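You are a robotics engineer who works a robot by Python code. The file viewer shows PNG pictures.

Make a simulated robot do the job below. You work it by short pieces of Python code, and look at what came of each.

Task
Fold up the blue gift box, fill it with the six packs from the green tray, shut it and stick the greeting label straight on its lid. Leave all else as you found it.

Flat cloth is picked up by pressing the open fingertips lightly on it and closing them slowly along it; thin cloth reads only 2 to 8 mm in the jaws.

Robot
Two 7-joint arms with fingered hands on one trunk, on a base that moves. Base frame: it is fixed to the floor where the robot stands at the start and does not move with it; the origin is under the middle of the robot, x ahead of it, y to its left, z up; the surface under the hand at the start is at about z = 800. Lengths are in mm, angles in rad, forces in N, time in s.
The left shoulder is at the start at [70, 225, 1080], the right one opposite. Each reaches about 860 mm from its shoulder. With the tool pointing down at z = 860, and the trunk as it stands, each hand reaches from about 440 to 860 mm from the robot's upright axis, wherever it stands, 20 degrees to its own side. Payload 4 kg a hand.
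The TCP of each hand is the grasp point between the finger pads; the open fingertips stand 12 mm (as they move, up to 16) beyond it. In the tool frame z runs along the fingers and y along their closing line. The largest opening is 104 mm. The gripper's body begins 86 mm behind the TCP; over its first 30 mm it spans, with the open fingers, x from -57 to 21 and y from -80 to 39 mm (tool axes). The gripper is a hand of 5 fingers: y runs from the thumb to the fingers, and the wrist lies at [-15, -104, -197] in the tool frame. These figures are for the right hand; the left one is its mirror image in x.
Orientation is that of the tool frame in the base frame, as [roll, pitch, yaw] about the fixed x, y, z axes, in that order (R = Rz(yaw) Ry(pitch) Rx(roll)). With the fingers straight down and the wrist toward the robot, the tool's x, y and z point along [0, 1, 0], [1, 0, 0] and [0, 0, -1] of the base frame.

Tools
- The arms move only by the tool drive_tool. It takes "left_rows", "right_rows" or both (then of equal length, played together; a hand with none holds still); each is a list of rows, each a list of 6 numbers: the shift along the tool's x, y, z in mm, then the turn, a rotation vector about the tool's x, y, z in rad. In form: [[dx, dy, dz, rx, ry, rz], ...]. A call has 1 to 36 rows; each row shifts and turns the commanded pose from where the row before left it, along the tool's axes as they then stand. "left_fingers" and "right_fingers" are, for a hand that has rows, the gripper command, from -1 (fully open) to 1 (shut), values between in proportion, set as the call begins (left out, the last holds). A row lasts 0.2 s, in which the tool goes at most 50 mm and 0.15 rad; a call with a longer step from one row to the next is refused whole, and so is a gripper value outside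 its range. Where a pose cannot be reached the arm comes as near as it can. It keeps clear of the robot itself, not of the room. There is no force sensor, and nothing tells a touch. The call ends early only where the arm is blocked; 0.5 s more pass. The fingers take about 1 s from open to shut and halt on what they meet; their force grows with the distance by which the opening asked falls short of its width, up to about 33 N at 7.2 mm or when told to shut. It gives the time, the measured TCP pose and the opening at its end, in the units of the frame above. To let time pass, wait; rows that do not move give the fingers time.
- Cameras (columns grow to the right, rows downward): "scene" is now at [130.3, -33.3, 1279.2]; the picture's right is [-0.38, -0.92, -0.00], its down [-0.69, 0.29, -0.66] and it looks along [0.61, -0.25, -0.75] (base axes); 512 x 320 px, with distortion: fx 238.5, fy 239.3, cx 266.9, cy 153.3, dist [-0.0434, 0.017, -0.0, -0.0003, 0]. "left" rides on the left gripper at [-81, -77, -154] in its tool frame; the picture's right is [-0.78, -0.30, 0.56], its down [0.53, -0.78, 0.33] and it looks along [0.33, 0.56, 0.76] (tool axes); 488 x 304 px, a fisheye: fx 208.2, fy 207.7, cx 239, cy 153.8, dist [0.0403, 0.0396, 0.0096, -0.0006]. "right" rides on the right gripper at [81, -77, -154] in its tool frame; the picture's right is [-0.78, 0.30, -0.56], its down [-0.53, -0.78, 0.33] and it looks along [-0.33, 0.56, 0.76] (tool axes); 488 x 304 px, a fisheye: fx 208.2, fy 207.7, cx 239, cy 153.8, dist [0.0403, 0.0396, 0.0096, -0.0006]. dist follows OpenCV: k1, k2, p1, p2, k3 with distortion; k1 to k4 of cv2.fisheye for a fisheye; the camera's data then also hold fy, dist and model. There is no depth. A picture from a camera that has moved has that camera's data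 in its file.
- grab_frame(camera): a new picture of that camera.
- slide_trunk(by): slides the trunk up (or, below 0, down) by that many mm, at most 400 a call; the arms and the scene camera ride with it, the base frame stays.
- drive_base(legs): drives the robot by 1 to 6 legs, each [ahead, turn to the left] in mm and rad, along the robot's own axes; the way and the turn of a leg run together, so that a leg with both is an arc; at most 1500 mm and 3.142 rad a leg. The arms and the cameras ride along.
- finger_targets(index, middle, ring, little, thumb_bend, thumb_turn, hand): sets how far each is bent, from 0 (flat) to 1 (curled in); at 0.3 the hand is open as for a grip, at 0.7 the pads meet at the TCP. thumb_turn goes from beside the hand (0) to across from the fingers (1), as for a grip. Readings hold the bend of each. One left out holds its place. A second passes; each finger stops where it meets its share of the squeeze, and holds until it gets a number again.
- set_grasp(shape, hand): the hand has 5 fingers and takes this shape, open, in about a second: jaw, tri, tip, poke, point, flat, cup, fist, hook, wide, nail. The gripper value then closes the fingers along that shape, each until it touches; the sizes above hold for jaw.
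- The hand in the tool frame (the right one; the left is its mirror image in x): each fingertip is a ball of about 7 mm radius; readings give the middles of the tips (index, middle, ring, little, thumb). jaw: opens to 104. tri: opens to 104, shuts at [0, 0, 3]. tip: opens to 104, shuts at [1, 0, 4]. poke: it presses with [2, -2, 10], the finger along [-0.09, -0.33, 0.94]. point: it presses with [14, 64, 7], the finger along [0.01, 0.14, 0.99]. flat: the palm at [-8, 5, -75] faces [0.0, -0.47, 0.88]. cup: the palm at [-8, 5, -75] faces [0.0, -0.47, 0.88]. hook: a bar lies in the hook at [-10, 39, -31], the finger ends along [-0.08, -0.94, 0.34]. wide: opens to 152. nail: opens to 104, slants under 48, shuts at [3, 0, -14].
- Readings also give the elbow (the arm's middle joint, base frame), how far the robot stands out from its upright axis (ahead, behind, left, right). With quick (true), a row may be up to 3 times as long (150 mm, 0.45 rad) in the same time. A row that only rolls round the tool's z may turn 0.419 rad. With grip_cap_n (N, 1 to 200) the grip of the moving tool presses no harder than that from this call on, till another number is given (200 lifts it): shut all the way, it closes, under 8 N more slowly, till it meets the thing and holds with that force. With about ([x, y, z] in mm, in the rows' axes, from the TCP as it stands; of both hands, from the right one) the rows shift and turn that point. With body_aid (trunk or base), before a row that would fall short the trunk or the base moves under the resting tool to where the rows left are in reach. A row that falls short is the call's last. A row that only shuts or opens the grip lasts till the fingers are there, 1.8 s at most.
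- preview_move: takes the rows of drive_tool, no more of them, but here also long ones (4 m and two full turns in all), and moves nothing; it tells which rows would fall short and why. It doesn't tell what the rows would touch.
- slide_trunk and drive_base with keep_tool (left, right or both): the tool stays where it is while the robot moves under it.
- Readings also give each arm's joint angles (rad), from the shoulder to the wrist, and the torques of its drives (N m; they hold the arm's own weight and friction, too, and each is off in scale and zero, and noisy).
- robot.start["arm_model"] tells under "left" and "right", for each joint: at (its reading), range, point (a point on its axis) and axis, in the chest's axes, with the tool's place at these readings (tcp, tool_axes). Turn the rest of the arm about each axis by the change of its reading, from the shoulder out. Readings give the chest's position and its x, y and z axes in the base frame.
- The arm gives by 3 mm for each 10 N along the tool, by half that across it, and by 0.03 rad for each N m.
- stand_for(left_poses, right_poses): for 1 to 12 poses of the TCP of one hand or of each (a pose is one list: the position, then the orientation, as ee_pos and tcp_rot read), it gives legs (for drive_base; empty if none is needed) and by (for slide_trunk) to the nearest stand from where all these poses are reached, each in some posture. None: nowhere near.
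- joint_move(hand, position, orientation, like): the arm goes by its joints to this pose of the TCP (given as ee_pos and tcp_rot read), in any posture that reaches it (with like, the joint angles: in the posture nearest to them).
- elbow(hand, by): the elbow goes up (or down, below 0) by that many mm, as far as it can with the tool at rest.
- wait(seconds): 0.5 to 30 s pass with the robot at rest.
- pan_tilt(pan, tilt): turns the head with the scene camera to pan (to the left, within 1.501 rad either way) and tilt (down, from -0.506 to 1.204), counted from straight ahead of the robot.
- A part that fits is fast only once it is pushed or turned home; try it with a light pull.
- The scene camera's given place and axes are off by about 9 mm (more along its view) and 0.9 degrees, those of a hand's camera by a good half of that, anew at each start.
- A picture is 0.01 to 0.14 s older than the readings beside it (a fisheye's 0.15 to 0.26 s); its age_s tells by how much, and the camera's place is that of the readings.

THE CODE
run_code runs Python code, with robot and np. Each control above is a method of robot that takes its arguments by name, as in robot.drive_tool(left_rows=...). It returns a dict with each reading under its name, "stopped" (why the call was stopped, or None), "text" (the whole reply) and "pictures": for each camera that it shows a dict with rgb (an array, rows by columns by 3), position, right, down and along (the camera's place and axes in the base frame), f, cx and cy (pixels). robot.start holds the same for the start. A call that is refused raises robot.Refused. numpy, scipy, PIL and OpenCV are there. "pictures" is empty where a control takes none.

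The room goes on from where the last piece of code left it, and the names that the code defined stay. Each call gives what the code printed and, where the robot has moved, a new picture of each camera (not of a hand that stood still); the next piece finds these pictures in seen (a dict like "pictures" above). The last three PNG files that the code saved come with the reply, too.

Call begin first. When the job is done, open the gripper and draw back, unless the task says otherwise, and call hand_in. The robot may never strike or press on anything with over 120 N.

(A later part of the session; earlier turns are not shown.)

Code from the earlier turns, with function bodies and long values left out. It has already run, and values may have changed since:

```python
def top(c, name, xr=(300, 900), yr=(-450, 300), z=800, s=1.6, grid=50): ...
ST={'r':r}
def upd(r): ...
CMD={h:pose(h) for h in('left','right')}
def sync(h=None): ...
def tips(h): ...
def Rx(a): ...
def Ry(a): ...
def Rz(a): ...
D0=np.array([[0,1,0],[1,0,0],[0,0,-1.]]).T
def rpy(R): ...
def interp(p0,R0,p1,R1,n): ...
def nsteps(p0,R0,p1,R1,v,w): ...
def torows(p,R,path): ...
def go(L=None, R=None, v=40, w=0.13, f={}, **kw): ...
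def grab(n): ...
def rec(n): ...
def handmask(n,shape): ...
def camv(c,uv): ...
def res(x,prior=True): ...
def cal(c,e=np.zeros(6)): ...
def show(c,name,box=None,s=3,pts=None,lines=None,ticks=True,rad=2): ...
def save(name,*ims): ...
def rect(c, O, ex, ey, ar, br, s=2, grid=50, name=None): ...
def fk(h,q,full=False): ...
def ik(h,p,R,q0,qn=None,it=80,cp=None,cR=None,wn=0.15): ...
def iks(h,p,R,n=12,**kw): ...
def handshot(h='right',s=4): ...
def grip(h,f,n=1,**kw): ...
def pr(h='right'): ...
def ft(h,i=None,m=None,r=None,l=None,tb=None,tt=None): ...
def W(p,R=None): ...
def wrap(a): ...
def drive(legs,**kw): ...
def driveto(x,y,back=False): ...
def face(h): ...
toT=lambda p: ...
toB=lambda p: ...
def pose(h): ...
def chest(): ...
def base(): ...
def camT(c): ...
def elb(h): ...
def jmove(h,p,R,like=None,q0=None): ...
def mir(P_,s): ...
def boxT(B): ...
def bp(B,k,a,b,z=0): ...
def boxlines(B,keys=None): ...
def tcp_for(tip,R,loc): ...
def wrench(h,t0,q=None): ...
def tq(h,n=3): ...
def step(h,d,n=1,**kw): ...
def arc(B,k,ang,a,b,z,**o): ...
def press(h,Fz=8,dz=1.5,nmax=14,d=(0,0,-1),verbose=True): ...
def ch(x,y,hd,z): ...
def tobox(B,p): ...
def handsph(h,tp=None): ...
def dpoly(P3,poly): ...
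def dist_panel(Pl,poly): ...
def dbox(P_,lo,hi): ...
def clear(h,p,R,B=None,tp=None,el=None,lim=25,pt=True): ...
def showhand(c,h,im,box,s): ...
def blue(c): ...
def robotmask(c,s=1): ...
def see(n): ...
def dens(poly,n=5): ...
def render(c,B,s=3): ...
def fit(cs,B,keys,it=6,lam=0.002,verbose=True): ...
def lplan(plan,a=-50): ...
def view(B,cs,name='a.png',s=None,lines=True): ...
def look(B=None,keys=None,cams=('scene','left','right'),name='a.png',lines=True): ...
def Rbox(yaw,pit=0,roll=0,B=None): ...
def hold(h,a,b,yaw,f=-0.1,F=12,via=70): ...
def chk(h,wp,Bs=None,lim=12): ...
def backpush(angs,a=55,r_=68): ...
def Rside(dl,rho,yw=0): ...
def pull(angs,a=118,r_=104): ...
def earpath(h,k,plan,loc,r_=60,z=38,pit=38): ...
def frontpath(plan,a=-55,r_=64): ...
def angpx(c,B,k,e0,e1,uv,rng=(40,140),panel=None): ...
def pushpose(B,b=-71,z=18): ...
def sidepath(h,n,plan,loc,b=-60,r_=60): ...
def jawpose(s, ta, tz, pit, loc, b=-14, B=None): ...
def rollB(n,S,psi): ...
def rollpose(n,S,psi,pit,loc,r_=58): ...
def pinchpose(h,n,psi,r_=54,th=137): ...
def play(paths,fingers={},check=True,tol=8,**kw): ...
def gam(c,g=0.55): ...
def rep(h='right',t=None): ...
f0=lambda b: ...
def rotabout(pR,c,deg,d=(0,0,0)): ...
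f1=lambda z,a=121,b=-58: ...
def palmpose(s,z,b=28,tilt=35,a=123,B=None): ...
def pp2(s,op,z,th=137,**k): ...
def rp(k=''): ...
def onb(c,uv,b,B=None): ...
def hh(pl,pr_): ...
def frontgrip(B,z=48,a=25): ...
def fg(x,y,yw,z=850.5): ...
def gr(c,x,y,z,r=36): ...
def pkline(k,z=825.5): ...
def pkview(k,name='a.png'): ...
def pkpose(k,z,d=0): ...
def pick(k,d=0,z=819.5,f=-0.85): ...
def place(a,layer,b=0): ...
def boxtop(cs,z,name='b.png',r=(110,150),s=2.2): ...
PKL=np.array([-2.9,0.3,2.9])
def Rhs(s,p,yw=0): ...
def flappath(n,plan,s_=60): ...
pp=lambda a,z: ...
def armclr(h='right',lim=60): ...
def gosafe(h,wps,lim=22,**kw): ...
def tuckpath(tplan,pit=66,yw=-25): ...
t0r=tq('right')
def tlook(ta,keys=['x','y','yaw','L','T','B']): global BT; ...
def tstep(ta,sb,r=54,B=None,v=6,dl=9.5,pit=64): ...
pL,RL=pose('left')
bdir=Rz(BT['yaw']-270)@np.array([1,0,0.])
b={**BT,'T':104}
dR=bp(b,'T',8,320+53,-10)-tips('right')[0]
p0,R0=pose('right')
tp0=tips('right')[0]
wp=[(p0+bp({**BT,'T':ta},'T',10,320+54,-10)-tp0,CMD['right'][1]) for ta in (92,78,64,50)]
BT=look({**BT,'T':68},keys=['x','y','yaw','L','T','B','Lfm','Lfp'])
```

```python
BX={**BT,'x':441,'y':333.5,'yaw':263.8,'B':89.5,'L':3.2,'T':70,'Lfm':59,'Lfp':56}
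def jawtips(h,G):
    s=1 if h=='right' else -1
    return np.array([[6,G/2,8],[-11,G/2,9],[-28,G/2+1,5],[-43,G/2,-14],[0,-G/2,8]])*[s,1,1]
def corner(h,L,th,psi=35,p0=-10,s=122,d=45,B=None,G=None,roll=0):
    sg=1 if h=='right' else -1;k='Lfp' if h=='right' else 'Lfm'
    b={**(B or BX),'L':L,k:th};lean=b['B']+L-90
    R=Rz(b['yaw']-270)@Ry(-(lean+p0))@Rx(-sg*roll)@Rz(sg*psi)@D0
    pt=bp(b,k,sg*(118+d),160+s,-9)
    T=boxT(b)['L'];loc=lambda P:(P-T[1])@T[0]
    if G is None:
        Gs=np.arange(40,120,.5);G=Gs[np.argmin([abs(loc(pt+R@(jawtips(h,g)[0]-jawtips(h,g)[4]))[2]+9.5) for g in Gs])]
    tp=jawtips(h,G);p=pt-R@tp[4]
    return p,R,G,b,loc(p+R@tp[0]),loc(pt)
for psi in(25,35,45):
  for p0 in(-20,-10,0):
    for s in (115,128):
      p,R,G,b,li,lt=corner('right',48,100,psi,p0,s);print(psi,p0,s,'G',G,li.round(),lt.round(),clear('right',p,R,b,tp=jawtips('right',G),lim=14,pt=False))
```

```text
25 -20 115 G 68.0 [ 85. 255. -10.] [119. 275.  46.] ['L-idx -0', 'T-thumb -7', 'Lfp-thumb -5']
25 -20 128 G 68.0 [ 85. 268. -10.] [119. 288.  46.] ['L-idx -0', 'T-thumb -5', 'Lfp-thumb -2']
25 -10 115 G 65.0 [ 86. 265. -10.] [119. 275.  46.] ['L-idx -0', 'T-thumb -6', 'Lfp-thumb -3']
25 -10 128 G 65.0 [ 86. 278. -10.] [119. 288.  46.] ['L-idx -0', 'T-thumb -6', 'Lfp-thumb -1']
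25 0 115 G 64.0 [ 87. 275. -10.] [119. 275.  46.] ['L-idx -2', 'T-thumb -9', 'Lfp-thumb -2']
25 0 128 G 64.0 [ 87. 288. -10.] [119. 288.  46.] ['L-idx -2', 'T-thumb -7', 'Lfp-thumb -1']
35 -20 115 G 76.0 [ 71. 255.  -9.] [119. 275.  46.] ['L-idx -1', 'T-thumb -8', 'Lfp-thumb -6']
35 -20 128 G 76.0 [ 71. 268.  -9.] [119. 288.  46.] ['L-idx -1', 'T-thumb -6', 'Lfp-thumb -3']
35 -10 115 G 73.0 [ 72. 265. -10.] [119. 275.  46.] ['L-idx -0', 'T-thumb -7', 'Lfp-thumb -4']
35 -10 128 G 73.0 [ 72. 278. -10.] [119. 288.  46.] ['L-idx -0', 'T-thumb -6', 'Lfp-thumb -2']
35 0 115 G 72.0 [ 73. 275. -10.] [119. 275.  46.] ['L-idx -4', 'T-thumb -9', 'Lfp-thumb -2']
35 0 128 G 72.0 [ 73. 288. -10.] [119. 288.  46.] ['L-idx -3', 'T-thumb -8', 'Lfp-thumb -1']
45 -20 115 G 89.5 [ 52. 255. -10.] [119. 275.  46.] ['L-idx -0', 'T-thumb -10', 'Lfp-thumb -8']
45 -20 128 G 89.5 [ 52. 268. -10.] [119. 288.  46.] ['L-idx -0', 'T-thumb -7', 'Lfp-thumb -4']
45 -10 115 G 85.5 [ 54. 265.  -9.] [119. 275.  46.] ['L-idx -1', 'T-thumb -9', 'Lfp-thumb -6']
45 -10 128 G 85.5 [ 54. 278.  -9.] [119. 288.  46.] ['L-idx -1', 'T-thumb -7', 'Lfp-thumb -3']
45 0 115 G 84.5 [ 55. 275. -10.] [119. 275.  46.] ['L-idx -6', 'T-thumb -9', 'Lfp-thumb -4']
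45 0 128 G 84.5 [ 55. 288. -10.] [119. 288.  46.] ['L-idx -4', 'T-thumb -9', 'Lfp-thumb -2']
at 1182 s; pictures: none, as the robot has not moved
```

```python
for roll in(-30,-20,20,30):
 for psi in(15,25,35):
  for p0 in(-15,0):
      p,R,G,b,li,lt=corner('right',48,100,psi,p0,120,roll=roll);print(roll,psi,p0,'G',G,li.round(),R[:,2].round(2),clear('right',p,R,b,tp=jawtips('right',G),lim=14,pt=False))
```

```text
-30 15 -15 G 58.0 [101. 276.  -9.] [ 0.52  0.45 -0.73] ['L-idx -1', 'T-idx 13', 'Lfp-thumb -1']
-30 15 0 G 59.0 [101. 291. -10.] [ 0.69  0.43 -0.59] ['L-idx -1', 'T-idx 1', 'Lfp-thumb -1']
-30 25 -15 G 61.5 [ 92. 281. -10.] [ 0.52  0.45 -0.73] ['L-idx -0', 'T-idx 9', 'Lfp-thumb -1']
-30 25 0 G 64.0 [ 91. 296. -10.] [ 0.69  0.43 -0.59] ['L-idx -2', 'T-idx -0', 'Lfp-thumb -1']
-30 35 -15 G 67.0 [ 82. 288.  -9.] [ 0.52  0.45 -0.73] ['L-idx -1', 'T-idx 6', 'Lfp-thumb -1']
-30 35 0 G 72.0 [ 79. 303. -10.] [ 0.69  0.43 -0.59] ['L-idx -2', 'T-idx -1', 'Lfp-thumb -1']
-20 15 -15 G 59.0 [ 99. 273. -10.] [ 0.54  0.29 -0.79] ['L-idx -0', 'T-thumb 11', 'Lfp-thumb -1']
-20 15 0 G 59.0 [ 99. 287. -10.] [ 0.73  0.27 -0.63] ['L-idx -1', 'T-idx 0', 'Lfp-thumb -1']
-20 25 -15 G 63.0 [ 89. 276. -10.] [ 0.54  0.29 -0.79] ['L-idx -0', 'T-idx 11', 'Lfp-thumb -1']
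-20 25 0 G 64.0 [ 89. 291. -10.] [ 0.73  0.27 -0.63] ['L-idx -2', 'T-idx 0', 'Lfp-thumb -1']
-20 35 -15 G 69.0 [ 77. 281.  -9.] [ 0.54  0.29 -0.79] ['L-idx -1', 'T-idx 7', 'Lfp-thumb -1']
-20 35 0 G 72.0 [ 76. 296. -10.] [ 0.73  0.27 -0.63] ['L-idx -3', 'T-idx -2', 'Lfp-thumb -1']
20 15 -15 G 63.0 [ 98. 257.  -9.] [ 0.47 -0.39 -0.79] ['L-idx -1', 'T-thumb -10', 'Lfp-thumb -7']
20 15 0 G 59.0 [ 99. 273. -10.] [ 0.65 -0.41 -0.63] ['L-idx -1', 'T-thumb -12', 'Lfp-thumb -6']
20 25 -15 G 69.5 [ 86. 253.  -9.] [ 0.47 -0.39 -0.79] ['L-idx -1', 'T-thumb -10', 'Lfp-thumb -7']
20 25 0 G 64.0 [ 89. 269. -10.] [ 0.65 -0.41 -0.63] ['L-idx -3', 'T-thumb -11', 'Lfp-thumb -6']
20 35 -15 G 80.0 [ 71. 247. -10.] [ 0.47 -0.39 -0.79] ['L-idx -0', 'T-thumb -10', 'Lfp-thumb -8']
20 35 0 G 72.0 [ 76. 264. -10.] [ 0.65 -0.41 -0.63] ['L-idx -6', 'T-thumb -10', 'Lfp-thumb -7']
30 15 -15 G 64.0 [100. 254.  -9.] [ 0.41 -0.55 -0.73] ['L-idx -1', 'T-thumb -12', 'Lfp-thumb -9']
30 15 0 G 59.0 [101. 269. -10.] [ 0.58 -0.57 -0.59] ['L-idx -1', 'T-thumb -15', 'Lfp-thumb -8']
30 25 -15 G 71.5 [ 88. 247. -10.] [ 0.41 -0.55 -0.73] ['L-idx -0', 'T-thumb -12', 'Lfp-thumb -9']
30 25 0 G 64.0 [ 91. 264. -10.] [ 0.58 -0.57 -0.59] ['L-idx -4', 'T-thumb -16', 'Lfp-thumb -8']
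30 35 -15 G 83.0 [ 74. 238. -10.] [ 0.41 -0.55 -0.73] ['L-palm -2', 'T-thumb -13', 'Lfp-thumb -10']
30 35 0 G 72.0 [ 79. 257. -10.] [ 0.58 -0.57 -0.59] ['L-idx -8', 'T-thumb -15', 'Lfp-thumb -9']
at 1182 s; pictures: none, as the robot has not moved
```

```python
CG=dict(psi=25,p0=-18,s=116,d=42,roll=-25,G=63)
def cpose(h,L,out=0,up=0,th=100,B=None,**kw):
    p,R,G,b,li,lt=corner(h,L,th,B=B,**{**CG,**kw});sg=1 if h=='right' else -1
    T=boxT(b)['L'][0];return p+sg*out*T[:,0]+up*T[:,1],R
for h in('right','left'):
    q=ST['r'][h+'_joint angles'];print(h,q,pose(h)[0],corner(h,3.2,100,**CG)[4].round())
    for L,out,up,th in((3.2,75,90,57),(3.2,62,0,57),(3.2,30,0,68),(3.2,0,0,100),(20,0,0,100),(35,0,0,100),(45,0,0,100),(55,0,0,100),(55,30,10,95),(55,60,50,95)):
        p,R=cpose(h,L,out,up);q,e,el,m=ik(h,p,R,q,qn=q,it=60)
        print(L,out,p.round(),round(e),q.round(2),el.round(),clear(h,p,R,{**BX,'L':L,'Lfm':th,'Lfp':th},tp=jawtips(h,63),el=el,lim=20,pt=False))
```

```text
right [1.487, 0.045, -1.215, 1.101, 0.876, -1.375, 0.777] [ 480.5  317.6 1113.5] [ 91. 272. -13.]
3.2 75 [ 482.  142. 1091.] 0 [ 1.21  0.51 -0.86  1.23  1.34 -1.24  0.42] [ 158. -117. 1162.] []
3.2 62 [ 487.  155. 1001.] 0 [ 1.09  0.47 -0.89  1.16  1.3  -1.09  0.34] [ 150. -104. 1124.] ['Lfp-thumb 20']
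3.2 30 [ 491.  186. 1001.] 0 [ 1.11  0.41 -0.92  1.13  1.26 -1.07  0.39] [ 159.  -85. 1126.] ['L-idx 3', 'Lfp-thumb 3']
3.2 0 [ 494.  216. 1001.] 0 [ 1.13  0.35 -0.95  1.1   1.23 -1.05  0.42] [ 167.  -65. 1128.] ['L-idx 3', 'T-idx 17', 'Lfp-thumb -1']
20 0 [461. 220. 991.] 0 [ 0.93  0.48 -0.93  1.51  0.88 -0.88  0.6 ] [ 125. -107. 1084.] ['L-idx 3', 'T-idx 17', 'Lfp-thumb -1']
35 0 [434. 223. 974.] 0 [ 0.71  0.51 -0.87  1.71  0.49 -0.73  0.69] [  80. -118. 1038.] ['L-idx 3', 'T-idx 17', 'Lfp-thumb -1']
45 0 [420. 224. 959.] 0 [ 0.54  0.49 -0.81  1.78  0.21 -0.61  0.7 ] [  43. -112. 1005.] ['L-idx 3', 'T-idx 17', 'Lfp-thumb -1']
55 0 [408. 226. 942.] 0 [ 0.36  0.43 -0.71  1.78 -0.05 -0.43  0.67] [ -1. -95. 972.] ['L-idx 3', 'T-idx 17', 'Lfp-thumb -1']
55 30 [396. 197. 948.] 0 [ 0.33  0.52 -0.69  1.85 -0.01 -0.42  0.68] [ -13. -123.  982.] ['L-idx 3', 'Lfp-idx 5']
55 60 [361. 170. 971.] 0 [ 0.25  0.64 -0.64  2.02  0.02 -0.48  0.71] [ -40. -157.  993.] []
left [-0.024, 0.421, -0.349, 1.918, -0.323, 0.045, 0.716] [357.89 366.28 986.6 ] [-91. 272. -13.]
3.2 75 [ 522.  512. 1091.] 1 [ 1.53  0.25  0.18  0.13  0.56 -1.51 -0.59] [ 192.  568. 1258.] []
3.2 62 [ 525.  498. 1001.] 8 [ 1.43  0.24  0.19  0.03  0.59 -1.34 -0.7 ] [ 192.  564. 1227.] ['Lfm-thumb 20']
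3.2 30 [ 521.  467. 1001.] 1405 [ 2.97 -0.4  -0.76  0.03 -0.1   2.01 -2.1 ] [ -88.  339. 1549.] ['L-idx 3', 'Lfm-thumb 3']
3.2 0 [ 518.  437. 1001.] 1445 [2.97 0.12 0.6  0.03 1.25 2.01 1.75] [ -86.  531. 1577.] ['L-idx 3', 'T-idx 17', 'Lfm-thumb -1']
20 0 [484. 440. 991.] 897 [ 1.43 -0.4  -1.6   0.03 -1.02  1.99  1.18] [ 167.  334. 1211.] ['L-idx 3', 'T-idx 17', 'Lfm-thumb -1']
35 0 [458. 443. 974.] 189 [ 0.88  0.82 -0.95  1.41 -1.41  0.56 -3.  ] [  62.  711. 1110.] ['L-idx 3', 'T-idx 17', 'Lfm-thumb -1']
45 0 [444. 445. 959.] 265 [ 0.54  0.7  -0.52  1.48 -1.55  0.6  -3.  ] [  21.  686. 1040.] ['L-idx 3', 'T-idx 17', 'Lfm-thumb -1']
55 0 [432. 446. 942.] 394 [ 0.35  0.47 -0.15  1.46 -1.55  0.73 -3.  ] [ -7. 628. 982.] ['L-idx 3', 'T-idx 17', 'Lfm-thumb -1']
55 30 [427. 477. 948.] 407 [ 0.34  0.45 -0.02  1.44 -1.56  0.85 -3.  ] [ -9. 625. 980.] ['L-idx 3', 'Lfm-idx 5']
55 60 [398. 510. 971.] 385 [ 0.26  0.49  0.1   1.56 -1.57  0.94 -3.  ] [-33. 639. 978.] []
at 1182 s; pictures: none, as the robot has not moved
```

```python
sync()
Rp=Rbox(-15,12)
tipS=bp(BX,'base',-38,-62,130)
wpL=[(np.array([300,385,1010.]),Rbox(-22,45)),(tcp_for(tipS+[-10,0,30],Rp,PKL),Rp)]
wpR=[(np.array([470,200,1125.]),Rbox(20,-5)),(np.array([440,130,1100.]),Rbox(25,-8,20))]
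chk('left',wpL,lim=25);chk('right',wpR,lim=25)
print(Rbox(25,-8,20)[:,2],cpose('right',3.2,75,90)[1][:,2])
print([hh(a,b) for a,b in zip(wpL,wpR)])
```

```text
0 [ 0.05  0.81 -0.48  2.28  0.01 -0.49  0.72] 0 []
1 [ 0.6   0.59 -0.69  1.96  0.5  -1.2   0.48] 0 []
0 [ 1.5   0.33 -1.19  1.29  1.06 -1.44  0.65] 0 []
1 [ 1.32  0.61 -1.02  1.39  1.37 -1.33  0.5 ] 0 []
[-0.23  0.28 -0.93] [-0.19  0.45 -0.87]
[(199, 'idx', 'idx'), (223, 'idx', 'idx')]
at 1182 s; pictures: none, as the robot has not moved
```

```python
go(L=wpL,R=wpR,v=25)
upd(robot.set_grasp(shape='poke',hand='left'));upd(robot.set_grasp(shape='jaw',hand='right'));pr('left');pr('right');print(armclr('right'))
sync()
B2=look(BX,keys=['x','y','yaw','L','B'])
```

```text
left at [376.01 377.97 965.1 ] err [ 2.33 -3.03 -1.67] rot err 0.003 open 96.2
right at [ 441.07  130.38 1101.2 ] err [1.07 0.38 1.2 ] rot err 0.005 open 0.2
poke 0.1 [0.71, 0.93, 0.95, 0.96, 1.0, 1.0] [[-1.9, 0.5, 3.4], [9.2, -3.8, -47.1], [25.2, -6.9, -55.4], [37.6, -9.3, -60.9], [-6.0, -3.7, -41.1]]
jaw 96.3 [0.33, 0.32, 0.33, 0.39, 0.33, 0.98] [[5.8, 56.3, 2.3], [-10.3, 55.9, 5.1], [-27.8, 54.8, 2.5], [-43.0, 49.5, -15.9], [-0.2, -57.0, 1.3]]
(array([ 154., -133., 1180.]), [])
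fit {'x': 440.7, 'y': 334.5, 'yaw': 263.5, 'L': 13.0, 'B': 83.3} sens [ 8.3  6.9 11.8 16.9 22.2]
at 1187 s; pictures: scene, right, left, a.png
```

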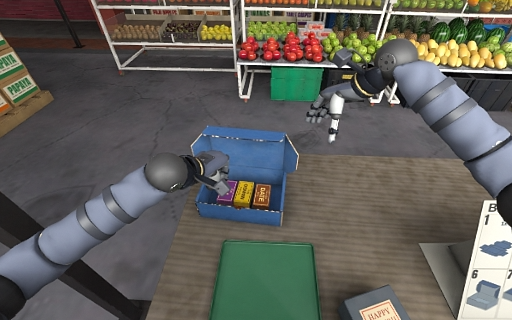

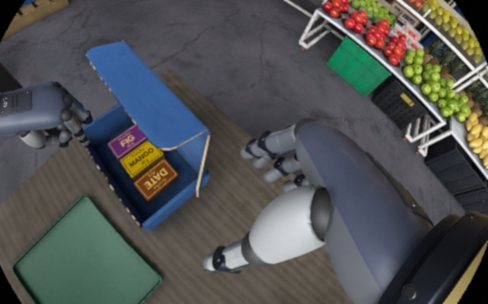

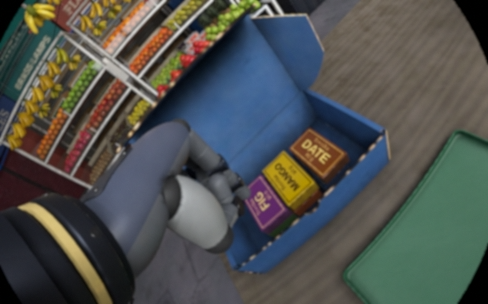

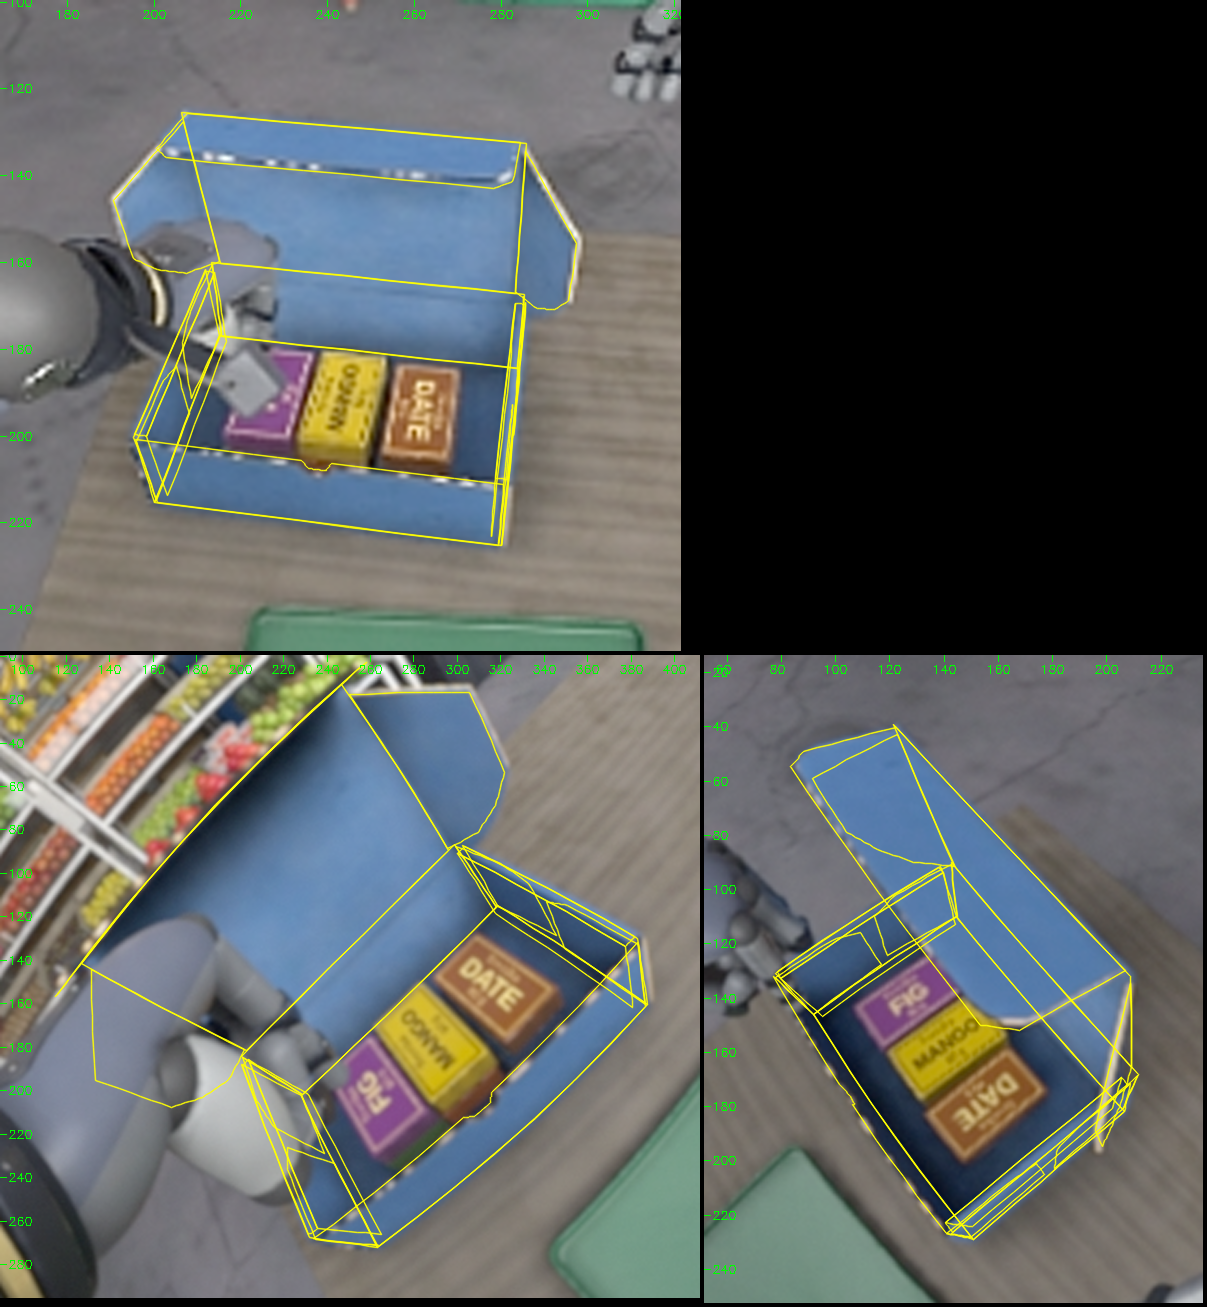

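```python
Rp=Rbox(-15,4)
p1=tcp_for(bp(BX,'base',-38,-60,100),Rp,PKL);p2=tcp_for(bp(BX,'base',-38,-62,61),Rp,PKL)
chk('left',[(p1,Rp),(p2,Rp),(p2+[-10,0,0],Rp)],lim=18)
go(L=[(p1,Rp)],v=20);sync('left')
go(L=[(p2,Rp)],v=10)
go(L=[(p2+[-47,0,0],Rp)],v=5)
B2=look({**BX,'x':406,'yaw':268,'y':336},keys=['x','y','yaw','L','B'])
```

```text
0 [ 0.72  0.61 -0.91  1.76  0.58 -1.12  0.53] 0 []
1 [ 0.67  0.6  -0.93  1.7   0.53 -1.03  0.53] 0 ['F-idx 15']
2 [ 0.65  0.61 -0.93  1.74  0.52 -1.04  0.55] 0 ['F-idx 5']
left at [385.05 383.55 907.3 ] err [-0.99  2.91  0.43] rot err 0.006 open 0.1
left at [382.3  381.64 868.  ] err [-1.75  0.78  0.13] rot err 0.006 open 0.1
left at [335.93 381.38 868.7 ] err [-1.12  0.52  0.83] rot err 0.006 open 0.1
fit {'x': 416.1, 'y': 339.4, 'yaw': 268.4, 'L': 14.4, 'B': 81.7} sens [10.   7.2 12.8 16.7 20.2]
at 1193 s; pictures: scene, right, left, a.png
```

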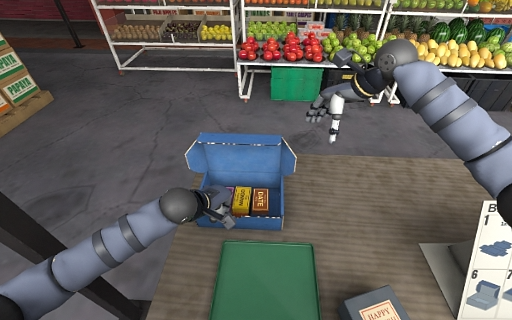

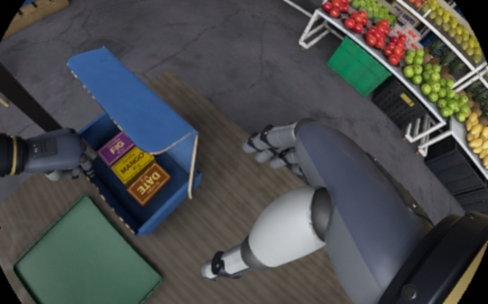

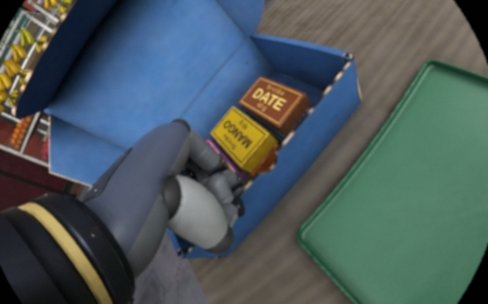

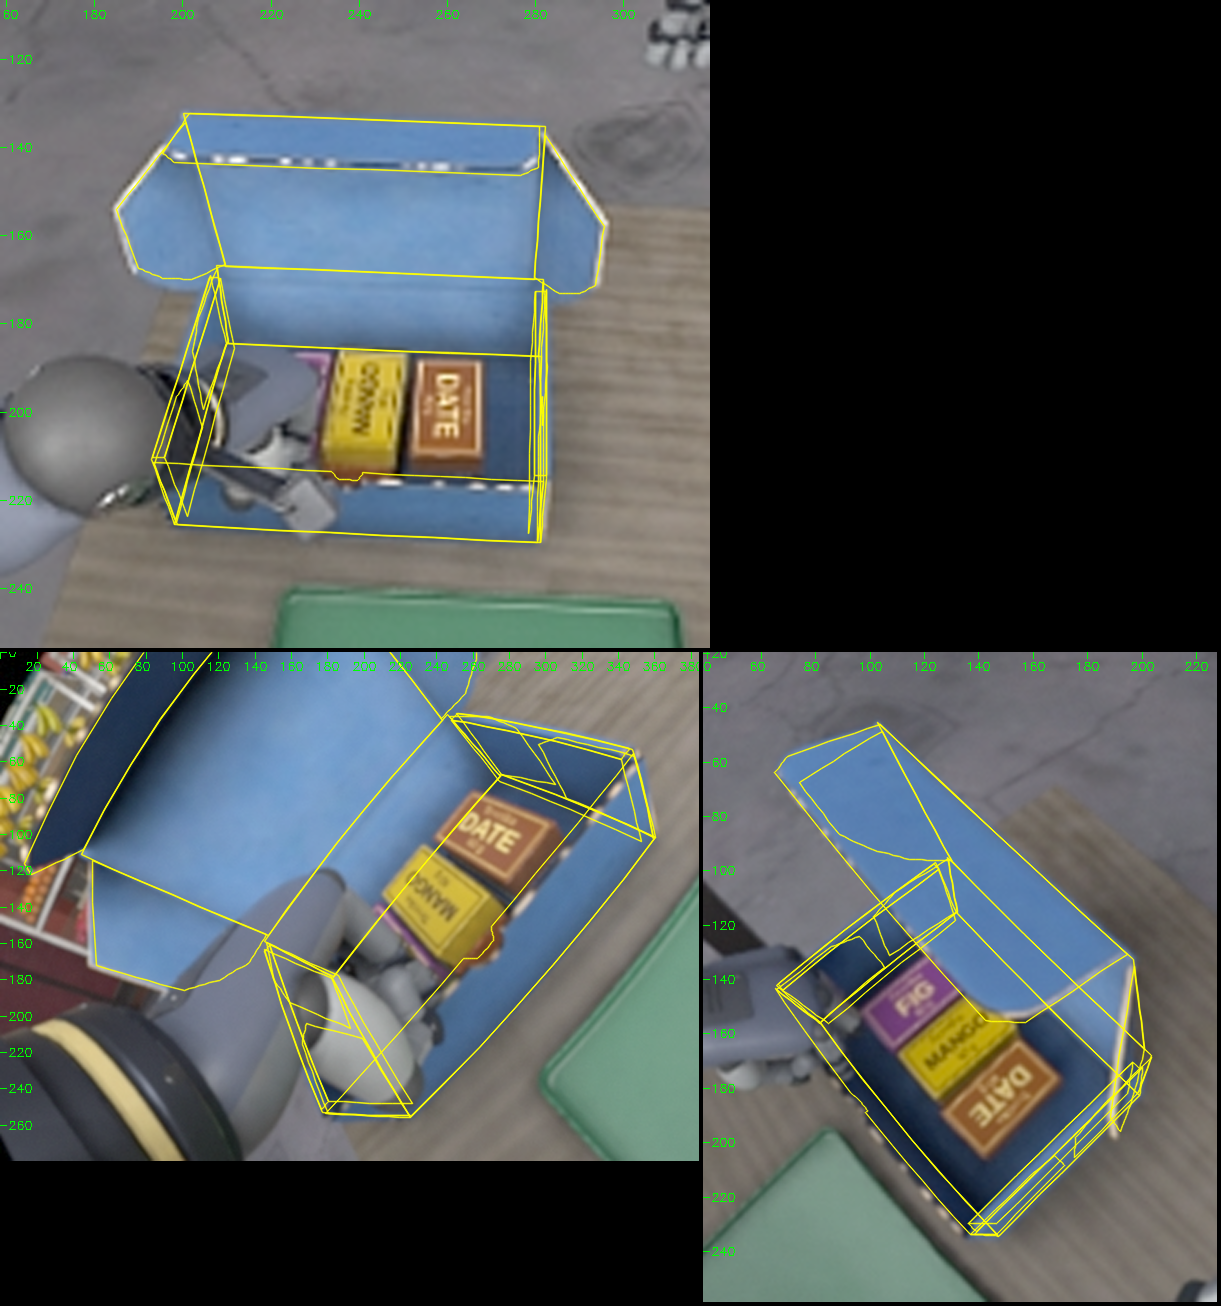

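```python
go(L=[(p2+[-59,-4,0],Rp)],v=4)
go(L=[(p2+[-42,-4,0],Rp),(p2+[-42,-4,50],Rp)],v=10)
go(L=[(np.array([330,470,1040.]),Rbox(-25,5,-10))],v=25)
upd(robot.set_grasp(shape='jaw',hand='left'));sync()
B2=look({**BX,'x':404,'yaw':270,'y':338},keys=['x','y','yaw','L','B','F'])
cs=ST['cs'];show(cs[2],'b.png',(100,90,230,250),6)
```

```text
left at [323.17 376.94 869.6 ] err [-1.87  0.08  1.73] rot err 0.005 open 0.1
left at [341.   378.26 917.9 ] err [-1.05  1.4   0.03] rot err 0.005 open 0.1
left at [ 328.4   468.76 1039.2 ] err [-1.6  -1.24 -0.8 ] rot err 0.003 open 0.1
fit {'x': 406.0, 'y': 342.0, 'yaw': 271.2, 'L': -0.1, 'B': 91.8, 'F': 87.9} sens [ 7.6  5.5 10.9 16.  21.8  4.1]
at 1202 s; pictures: scene, left, a.png, b.png
```

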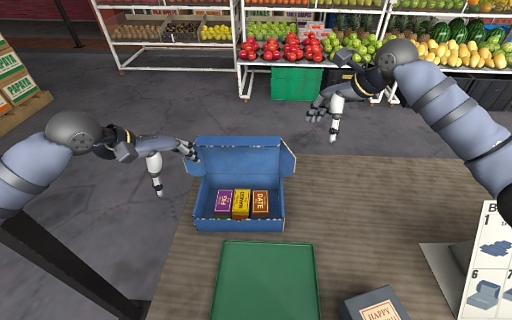

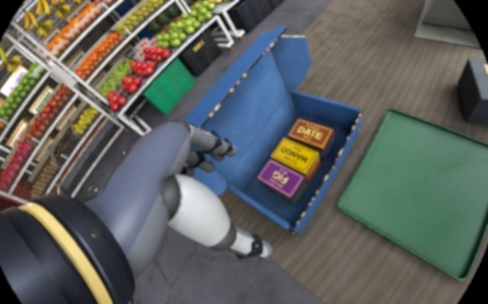

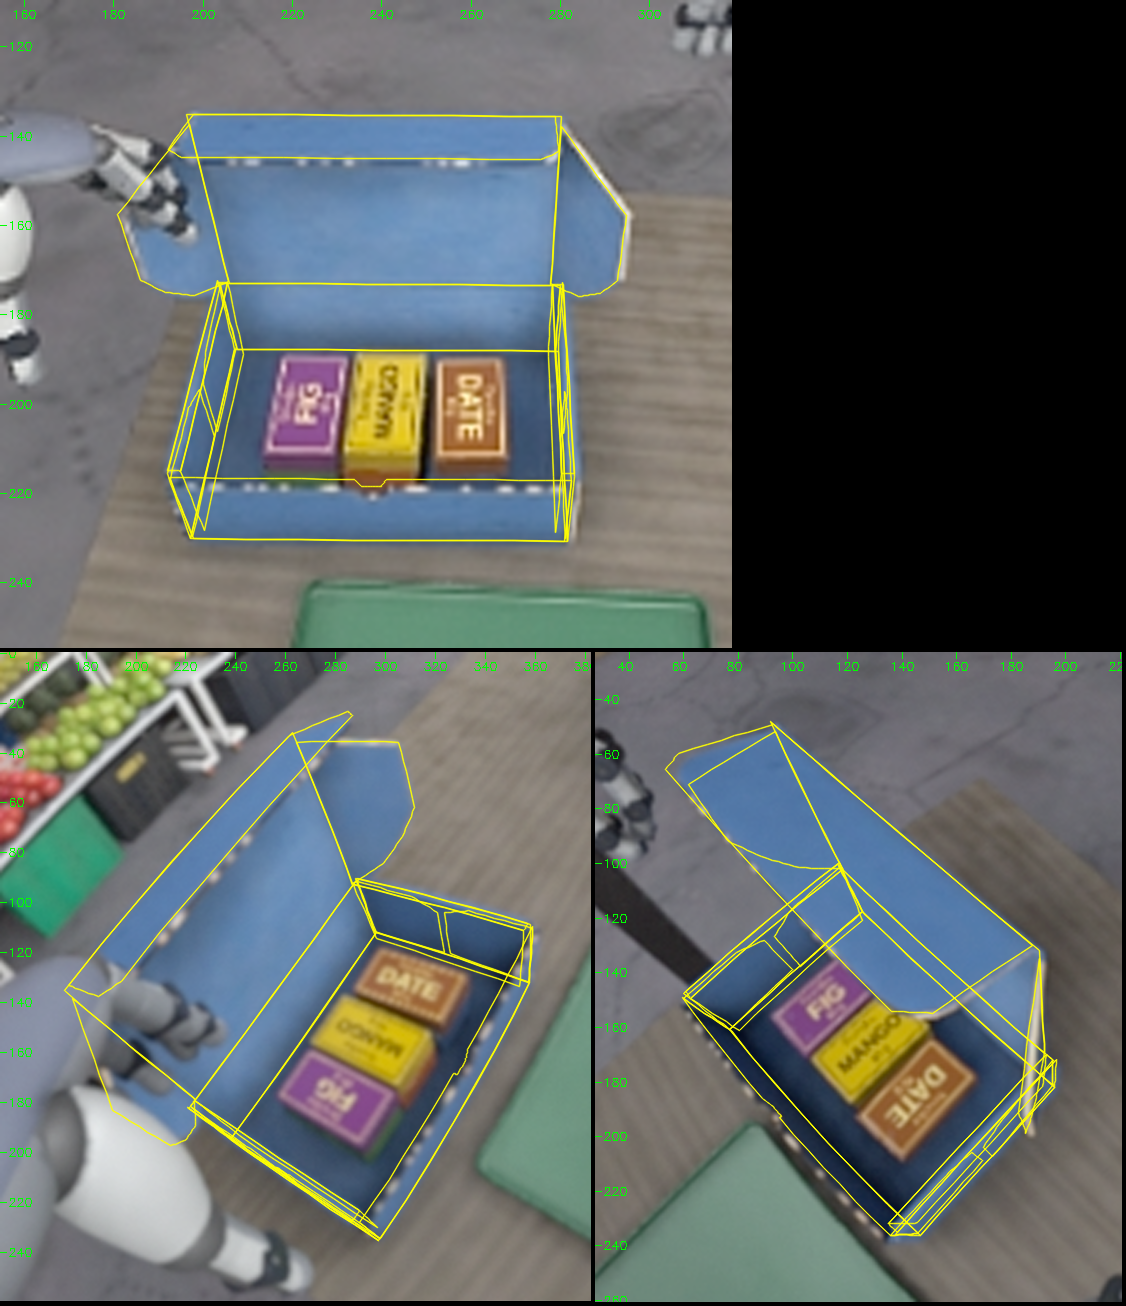

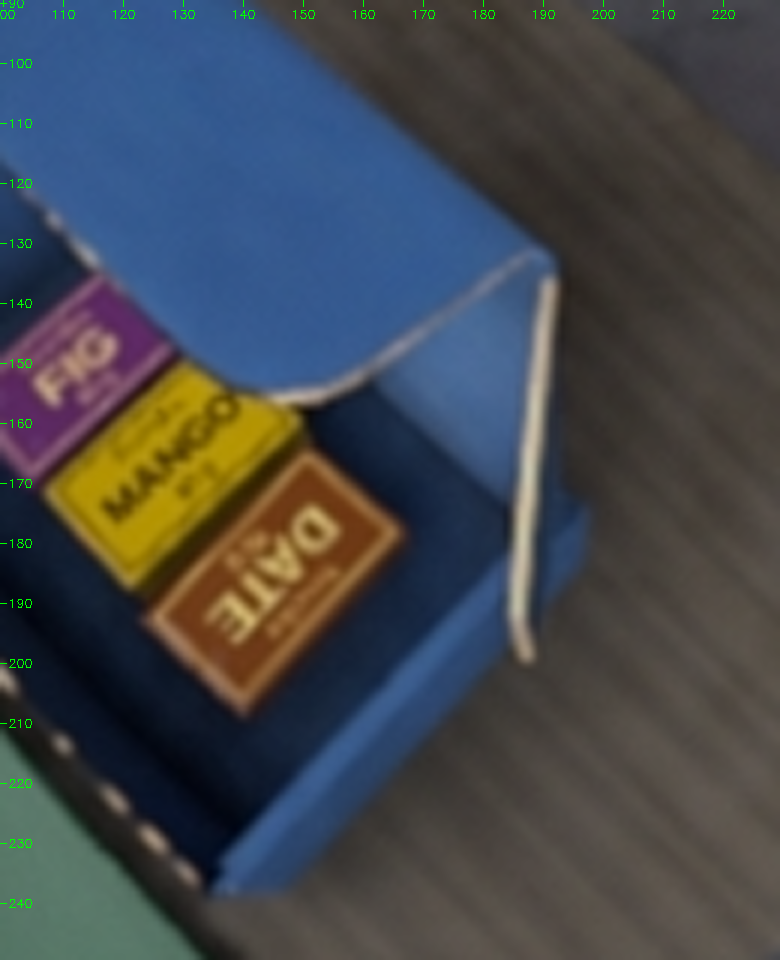

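```python
BX={**BX,'x':405,'y':341,'yaw':271,'B':89,'L':3.7,'F':86.5,'T':72}
for h in('left','right'): grip(h,0.08,3,grip_cap_n=200);pr(h)
for h in('right','left'):
    q=ST['r'][h+'_joint angles'];print(h,q,pose(h)[0])
    for L,out,up,th in((3.7,80,90,57),(3.7,62,0,57),(3.7,30,0,68),(3.7,0,0,100),(20,0,0,100),(35,0,0,100),(45,0,0,100),(55,0,0,100),(55,30,10,95),(55,60,50,95)):
        p,R=cpose(h,L,out,up);q,e,el,m=ik(h,p,R,q,qn=q,it=60)
        print(L,out,p.round(),round(e),q.round(2),el.round(),clear(h,p,R,{**BX,'L':L,'Lfm':th,'Lfp':th},el=el,lim=20,pt=False))
```

```text
jaw 46.9 [0.52, 0.52, 0.52, 0.51, 0.53, 1.0] [[-6.3, 31.0, 3.4], [10.5, 31.2, 3.9], [28.0, 31.3, 0.2], [42.8, 33.9, -12.0], [-0.1, -31.8, 3.2]]
jaw 47.1 [0.52, 0.52, 0.51, 0.52, 0.52, 1.0] [[6.3, 29.2, 4.0], [-11.0, 30.4, 3.8], [-26.5, 32.2, -0.5], [-43.4, 32.9, -11.5], [0.1, -31.7, 2.9]]
right [1.272, 0.576, -0.932, 1.396, 1.311, -1.386, 0.494] [ 440.55  131.05 1102.4 ]
3.7 80 [ 470.  151. 1091.] 0 [ 1.23  0.5  -0.87  1.2   1.43 -1.27  0.29] [ 162. -113. 1166.] []
3.7 62 [ 474.  169. 1001.] 0 [ 1.1   0.45 -0.91  1.14  1.38 -1.12  0.22] [ 154.  -99. 1127.] []
3.7 30 [ 473.  201. 1001.] 0 [ 1.11  0.4  -0.94  1.14  1.35 -1.1   0.28] [ 162.  -82. 1127.] ['L-idx 3', 'Lfp-idx 4']
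3.7 0 [ 473.  231. 1001.] 0 [ 1.13  0.35 -0.97  1.12  1.31 -1.08  0.32] [ 168.  -65. 1128.] ['L-idx 2', 'T-thumb 17', 'Lfp-thumb 1']
20 0 [440. 231. 991.] 0 [ 0.94  0.5  -0.95  1.52  1.02 -0.87  0.47] [ 126. -112. 1087.] ['L-idx 2', 'T-thumb 17', 'Lfp-thumb 1']
35 0 [414. 230. 974.] 0 [ 0.72  0.55 -0.88  1.74  0.67 -0.69  0.53] [  78. -129. 1044.] ['L-idx 2', 'T-thumb 17', 'Lfp-thumb 1']
45 0 [399. 230. 960.] 0 [ 0.54  0.55 -0.82  1.81  0.43 -0.55  0.52] [  40. -128. 1013.] ['L-idx 2', 'T-thumb 17', 'Lfp-thumb 1']
55 0 [387. 230. 943.] 0 [ 0.37  0.5  -0.74  1.81  0.22 -0.37  0.46] [  -2. -116.  982.] ['L-idx 2', 'T-thumb 17', 'Lfp-thumb 1']
55 30 [379. 200. 949.] 0 [ 0.35  0.6  -0.72  1.86  0.27 -0.34  0.48] [ -12. -145.  996.] ['L-idx 3', 'Lfp-idx 4']
55 60 [347. 169. 972.] 0 [ 0.27  0.73 -0.65  2.02  0.29 -0.37  0.52] [ -39. -180. 1012.] []
left [0.759, 1.004, -0.646, 1.967, 1.286, -1.143, 0.216] [ 328.4   468.76 1039.1 ]
3.7 80 [ 463.  533. 1091.] 0 [ 1.17  0.68 -0.66  1.05  1.5  -1.43 -0.03] [ 122.  681. 1165.] []
3.7 62 [ 468.  515. 1001.] 0 [ 1.03  0.64 -0.69  1.02  1.49 -1.28 -0.11] [ 114.  669. 1127.] []
3.7 30 [ 468.  483. 1001.] 0 [ 1.03  0.62 -0.72  1.08  1.46 -1.24 -0.03] [ 118.  662. 1123.] ['L-idx 5', 'Lfm-idx 5']
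3.7 0 [ 469.  453. 1001.] 0 [ 1.03  0.59 -0.75  1.12  1.43 -1.22  0.04] [ 123.  653. 1121.] ['L-idx 4', 'T-thumb 17', 'Lfm-thumb 1']
20 0 [436. 452. 991.] 0 [ 0.78  0.75 -0.67  1.51  1.34 -0.93  0.06] [  59.  698. 1087.] ['L-idx 4', 'T-thumb 17', 'Lfm-thumb 1']
35 0 [410. 452. 974.] 0 [ 0.53  0.85 -0.6   1.73  1.23 -0.62  0.01] [   2.  720. 1066.] ['L-idx 4', 'T-thumb 17', 'Lfm-thumb 1']
45 0 [395. 452. 960.] 0 [ 0.38  0.88 -0.58  1.79  1.18 -0.38 -0.09] [ -30.  727. 1056.] ['L-idx 4', 'T-thumb 17', 'Lfm-thumb 1']
55 0 [383. 452. 943.] 0 [ 0.33  0.94 -0.71  1.79  1.16 -0.06 -0.18] [ -46.  740. 1065.] ['L-idx 4', 'T-thumb 17', 'Lfm-thumb 1']
55 30 [374. 481. 949.] 0 [ 0.47  1.11 -0.93  1.8   1.13  0.09 -0.01] [ -44.  768. 1114.] ['L-idx 5', 'Lfm-idx 6']
55 60 [341. 511. 972.] 0 [ 0.42  1.28 -0.93  1.91  1.15  0.17  0.05] [ -72.  792. 1158.] []
at 1208 s; pictures: scene, right, left
```

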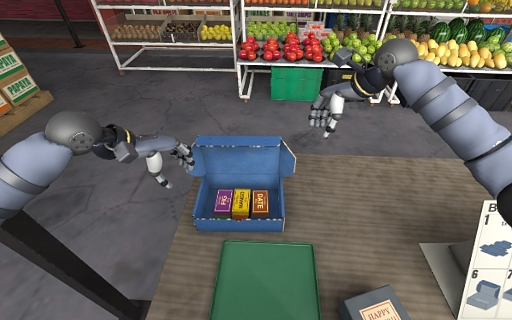

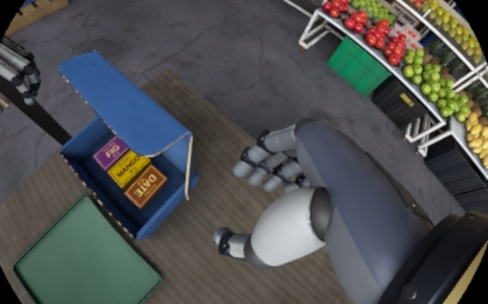

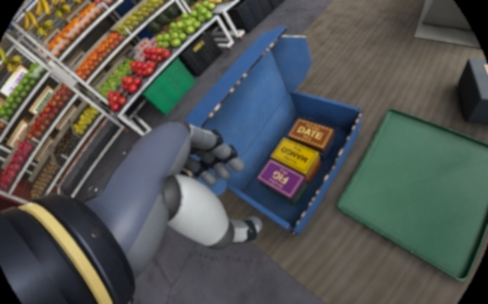

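```python
def jawtips(h,G):
    s=1 if h=='right' else -1
    return np.array([[6.3,G/2,3.7],[-11,G/2,4],[-27,G/2+1,0],[-43,G/2+2,-12],[0,-G/2,3]])*[s,1,1]
CG['G']=62.5;CG['p0']=-17;CG['s']=115
sync()
wL=[(np.array([335,540,1095.]),CMD['left'][1]),cpose('left',3.7,85,90)];wR=[(np.array([450,135,1100.]),CMD['right'][1]),cpose('right',3.7,85,90)]
chk('left',wL,lim=40)
go(L=wL,R=wR,v=25);sync()
go(L=[cpose('left',3.7,68,0)],R=[cpose('right',3.7,68,0)],v=15);sync()
print(armclr('right'),armclr('left',150))
B2=look(BX,keys=['x','y','yaw','L','Lfm','Lfp'])
def tl(B):
    T=boxT(B)['L']
    for h in('left','right'): print(h,'idx',((tips(h)[0]-T[1])@T[0]).round(1),'thumb',((tips(h)[4]-T[1])@T[0]).round(1))
tl(B2)
```

```text
0 [ 0.83  1.11 -0.55  1.85  1.51 -1.23  0.04] 0 []
1 [ 1.16  0.71 -0.68  1.07  1.53 -1.39 -0.04] 0 []
left at [ 461.03  537.63 1088.8 ] err [-0.9   1.74  3.01] rot err 0.006 open 47.2
right at [ 468.18  147.84 1084.4 ] err [-0.52 -0.37 -1.39] rot err 0.004 open 47.1
left at [466.97 515.81 993.5 ] err [ 0.51 -3.16 -2.39] rot err 0.004 open 47.2
right at [472.65 166.24 996.  ] err [0.01 0.95 0.11] rot err 0.004 open 47.1
(array([ 149., -102., 1122.]), []) (array([ 110.,  672., 1122.]), [])
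fit {'x': 407.2, 'y': 340.3, 'yaw': 271.5, 'L': 4.1, 'Lfm': 65.4, 'Lfp': 61.5} sens [13.   7.1 15.5 28.2  0.6  0.9]
left idx [-155.2  269.3  -12.6] thumb [-185.2  273.7   43.2]
right idx [157.8 271.8  -7.7] thumb [186.4 275.7  46.3]
at 1213 s; pictures: scene, right, left, a.png
```

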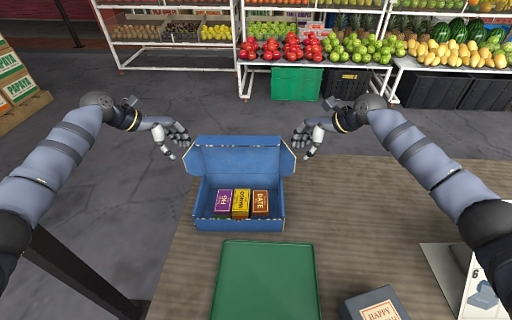

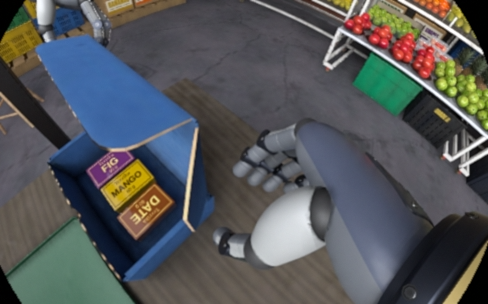

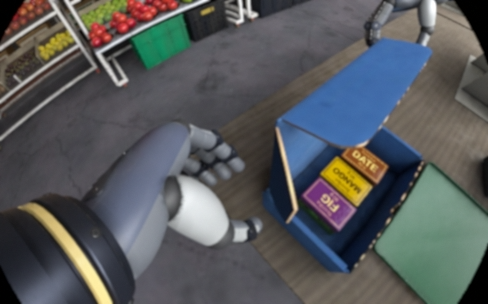

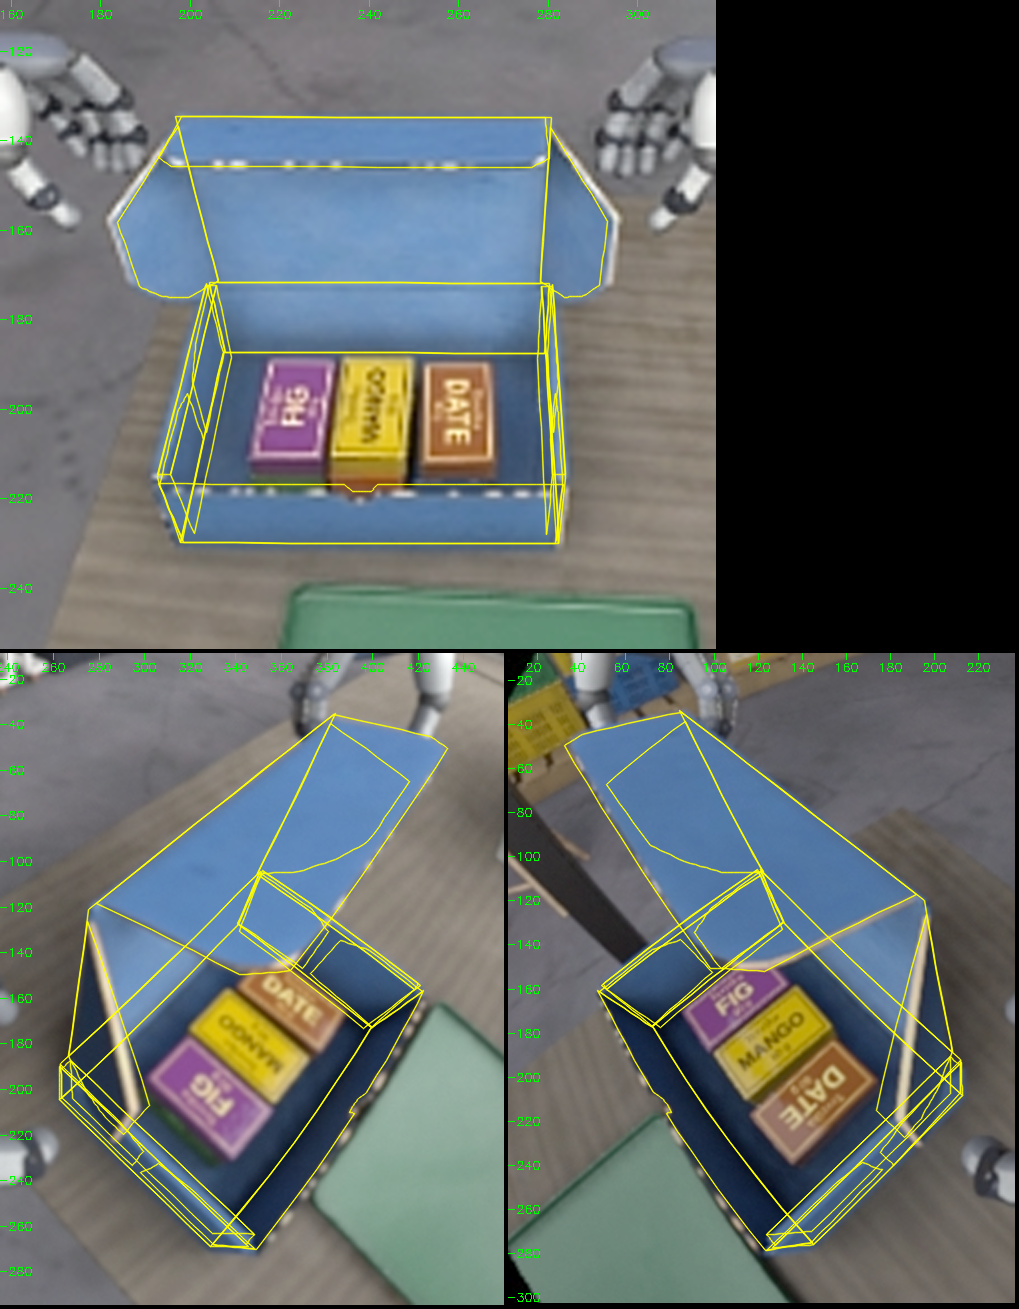

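```python
BX={**BX,'x':407,'y':340.3,'yaw':271.5,'L':3.7,'Lfm':58,'Lfp':56}
t0l=tq('left');t0r=tq('right')
go(L=[cpose('left',3.7,50,0)],R=[cpose('right',3.7,50,0)],v=8);sync()
go(L=[cpose('left',3.7,50,0)],R=[cpose('right',3.7,50,0)],v=8);tl(BX)
go(L=[cpose('left',3.7,12,0)],R=[cpose('right',3.7,12,0)],v=4)
print(wrench('left',t0l),wrench('right',t0r));pr('left');pr('right')
B2=look({**BX,'Lfm':84,'Lfp':84},keys=['x','y','yaw','L']);tl(B2)
```

```text
left at [467.31 501.76 996.8 ] err [-0.07  0.96  0.91] rot err 0.006 open 47.2
right at [476.43 182.53 996.2 ] err [ 0.73 -0.65  0.31] rot err 0.006 open 47.1
left at [467.12 501.38 995.2 ] err [-0.27  0.58 -0.69] rot err 0.009 open 47.2
right at [476.69 183.03 997.2 ] err [ 0.99 -0.15  1.31] rot err 0.004 open 47.1
left idx [-140.9  271.5  -12.1] thumb [-170.6  274.7   44. ]
right idx [140.9 272.9 -11.5] thumb [169.9 276.4  42.3]
left at [469.87 465.03 996.2 ] err [1.5  2.21 0.31] rot err 0.008 open 48.4
right at [474.36 220.67 996.2 ] err [-0.34 -0.49  0.31] rot err 0.005 open 48.5
[ 0.88 -2.68 -0.33] [1.08 2.59 0.2 ]
jaw 48.4 [0.52, 0.52, 0.52, 0.51, 0.51, 1.0] [[-6.3, 31.0, 3.4], [10.5, 31.2, 3.9], [28.0, 31.3, 0.2], [42.8, 33.9, -12.0], [0.0, -32.9, 3.7]]
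jaw 48.5 [0.52, 0.52, 0.51, 0.52, 0.51, 1.0] [[6.3, 29.2, 4.0], [-11.0, 30.4, 3.8], [-26.5, 32.2, -0.5], [-43.4, 32.9, -11.5], [-0.8, -33.7, 3.3]]
fit {'x': 407.5, 'y': 340.7, 'yaw': 271.0, 'L': 3.8} sens [13.8  7.  15.1 29.9]
left idx [-104.9  272.4  -12.7] thumb [-134.   274.7   44.5]
right idx [102.8 271.9 -10.7] thumb [133.7 274.9  44.5]
at 1221 s; pictures: scene, right, left, a.png
```

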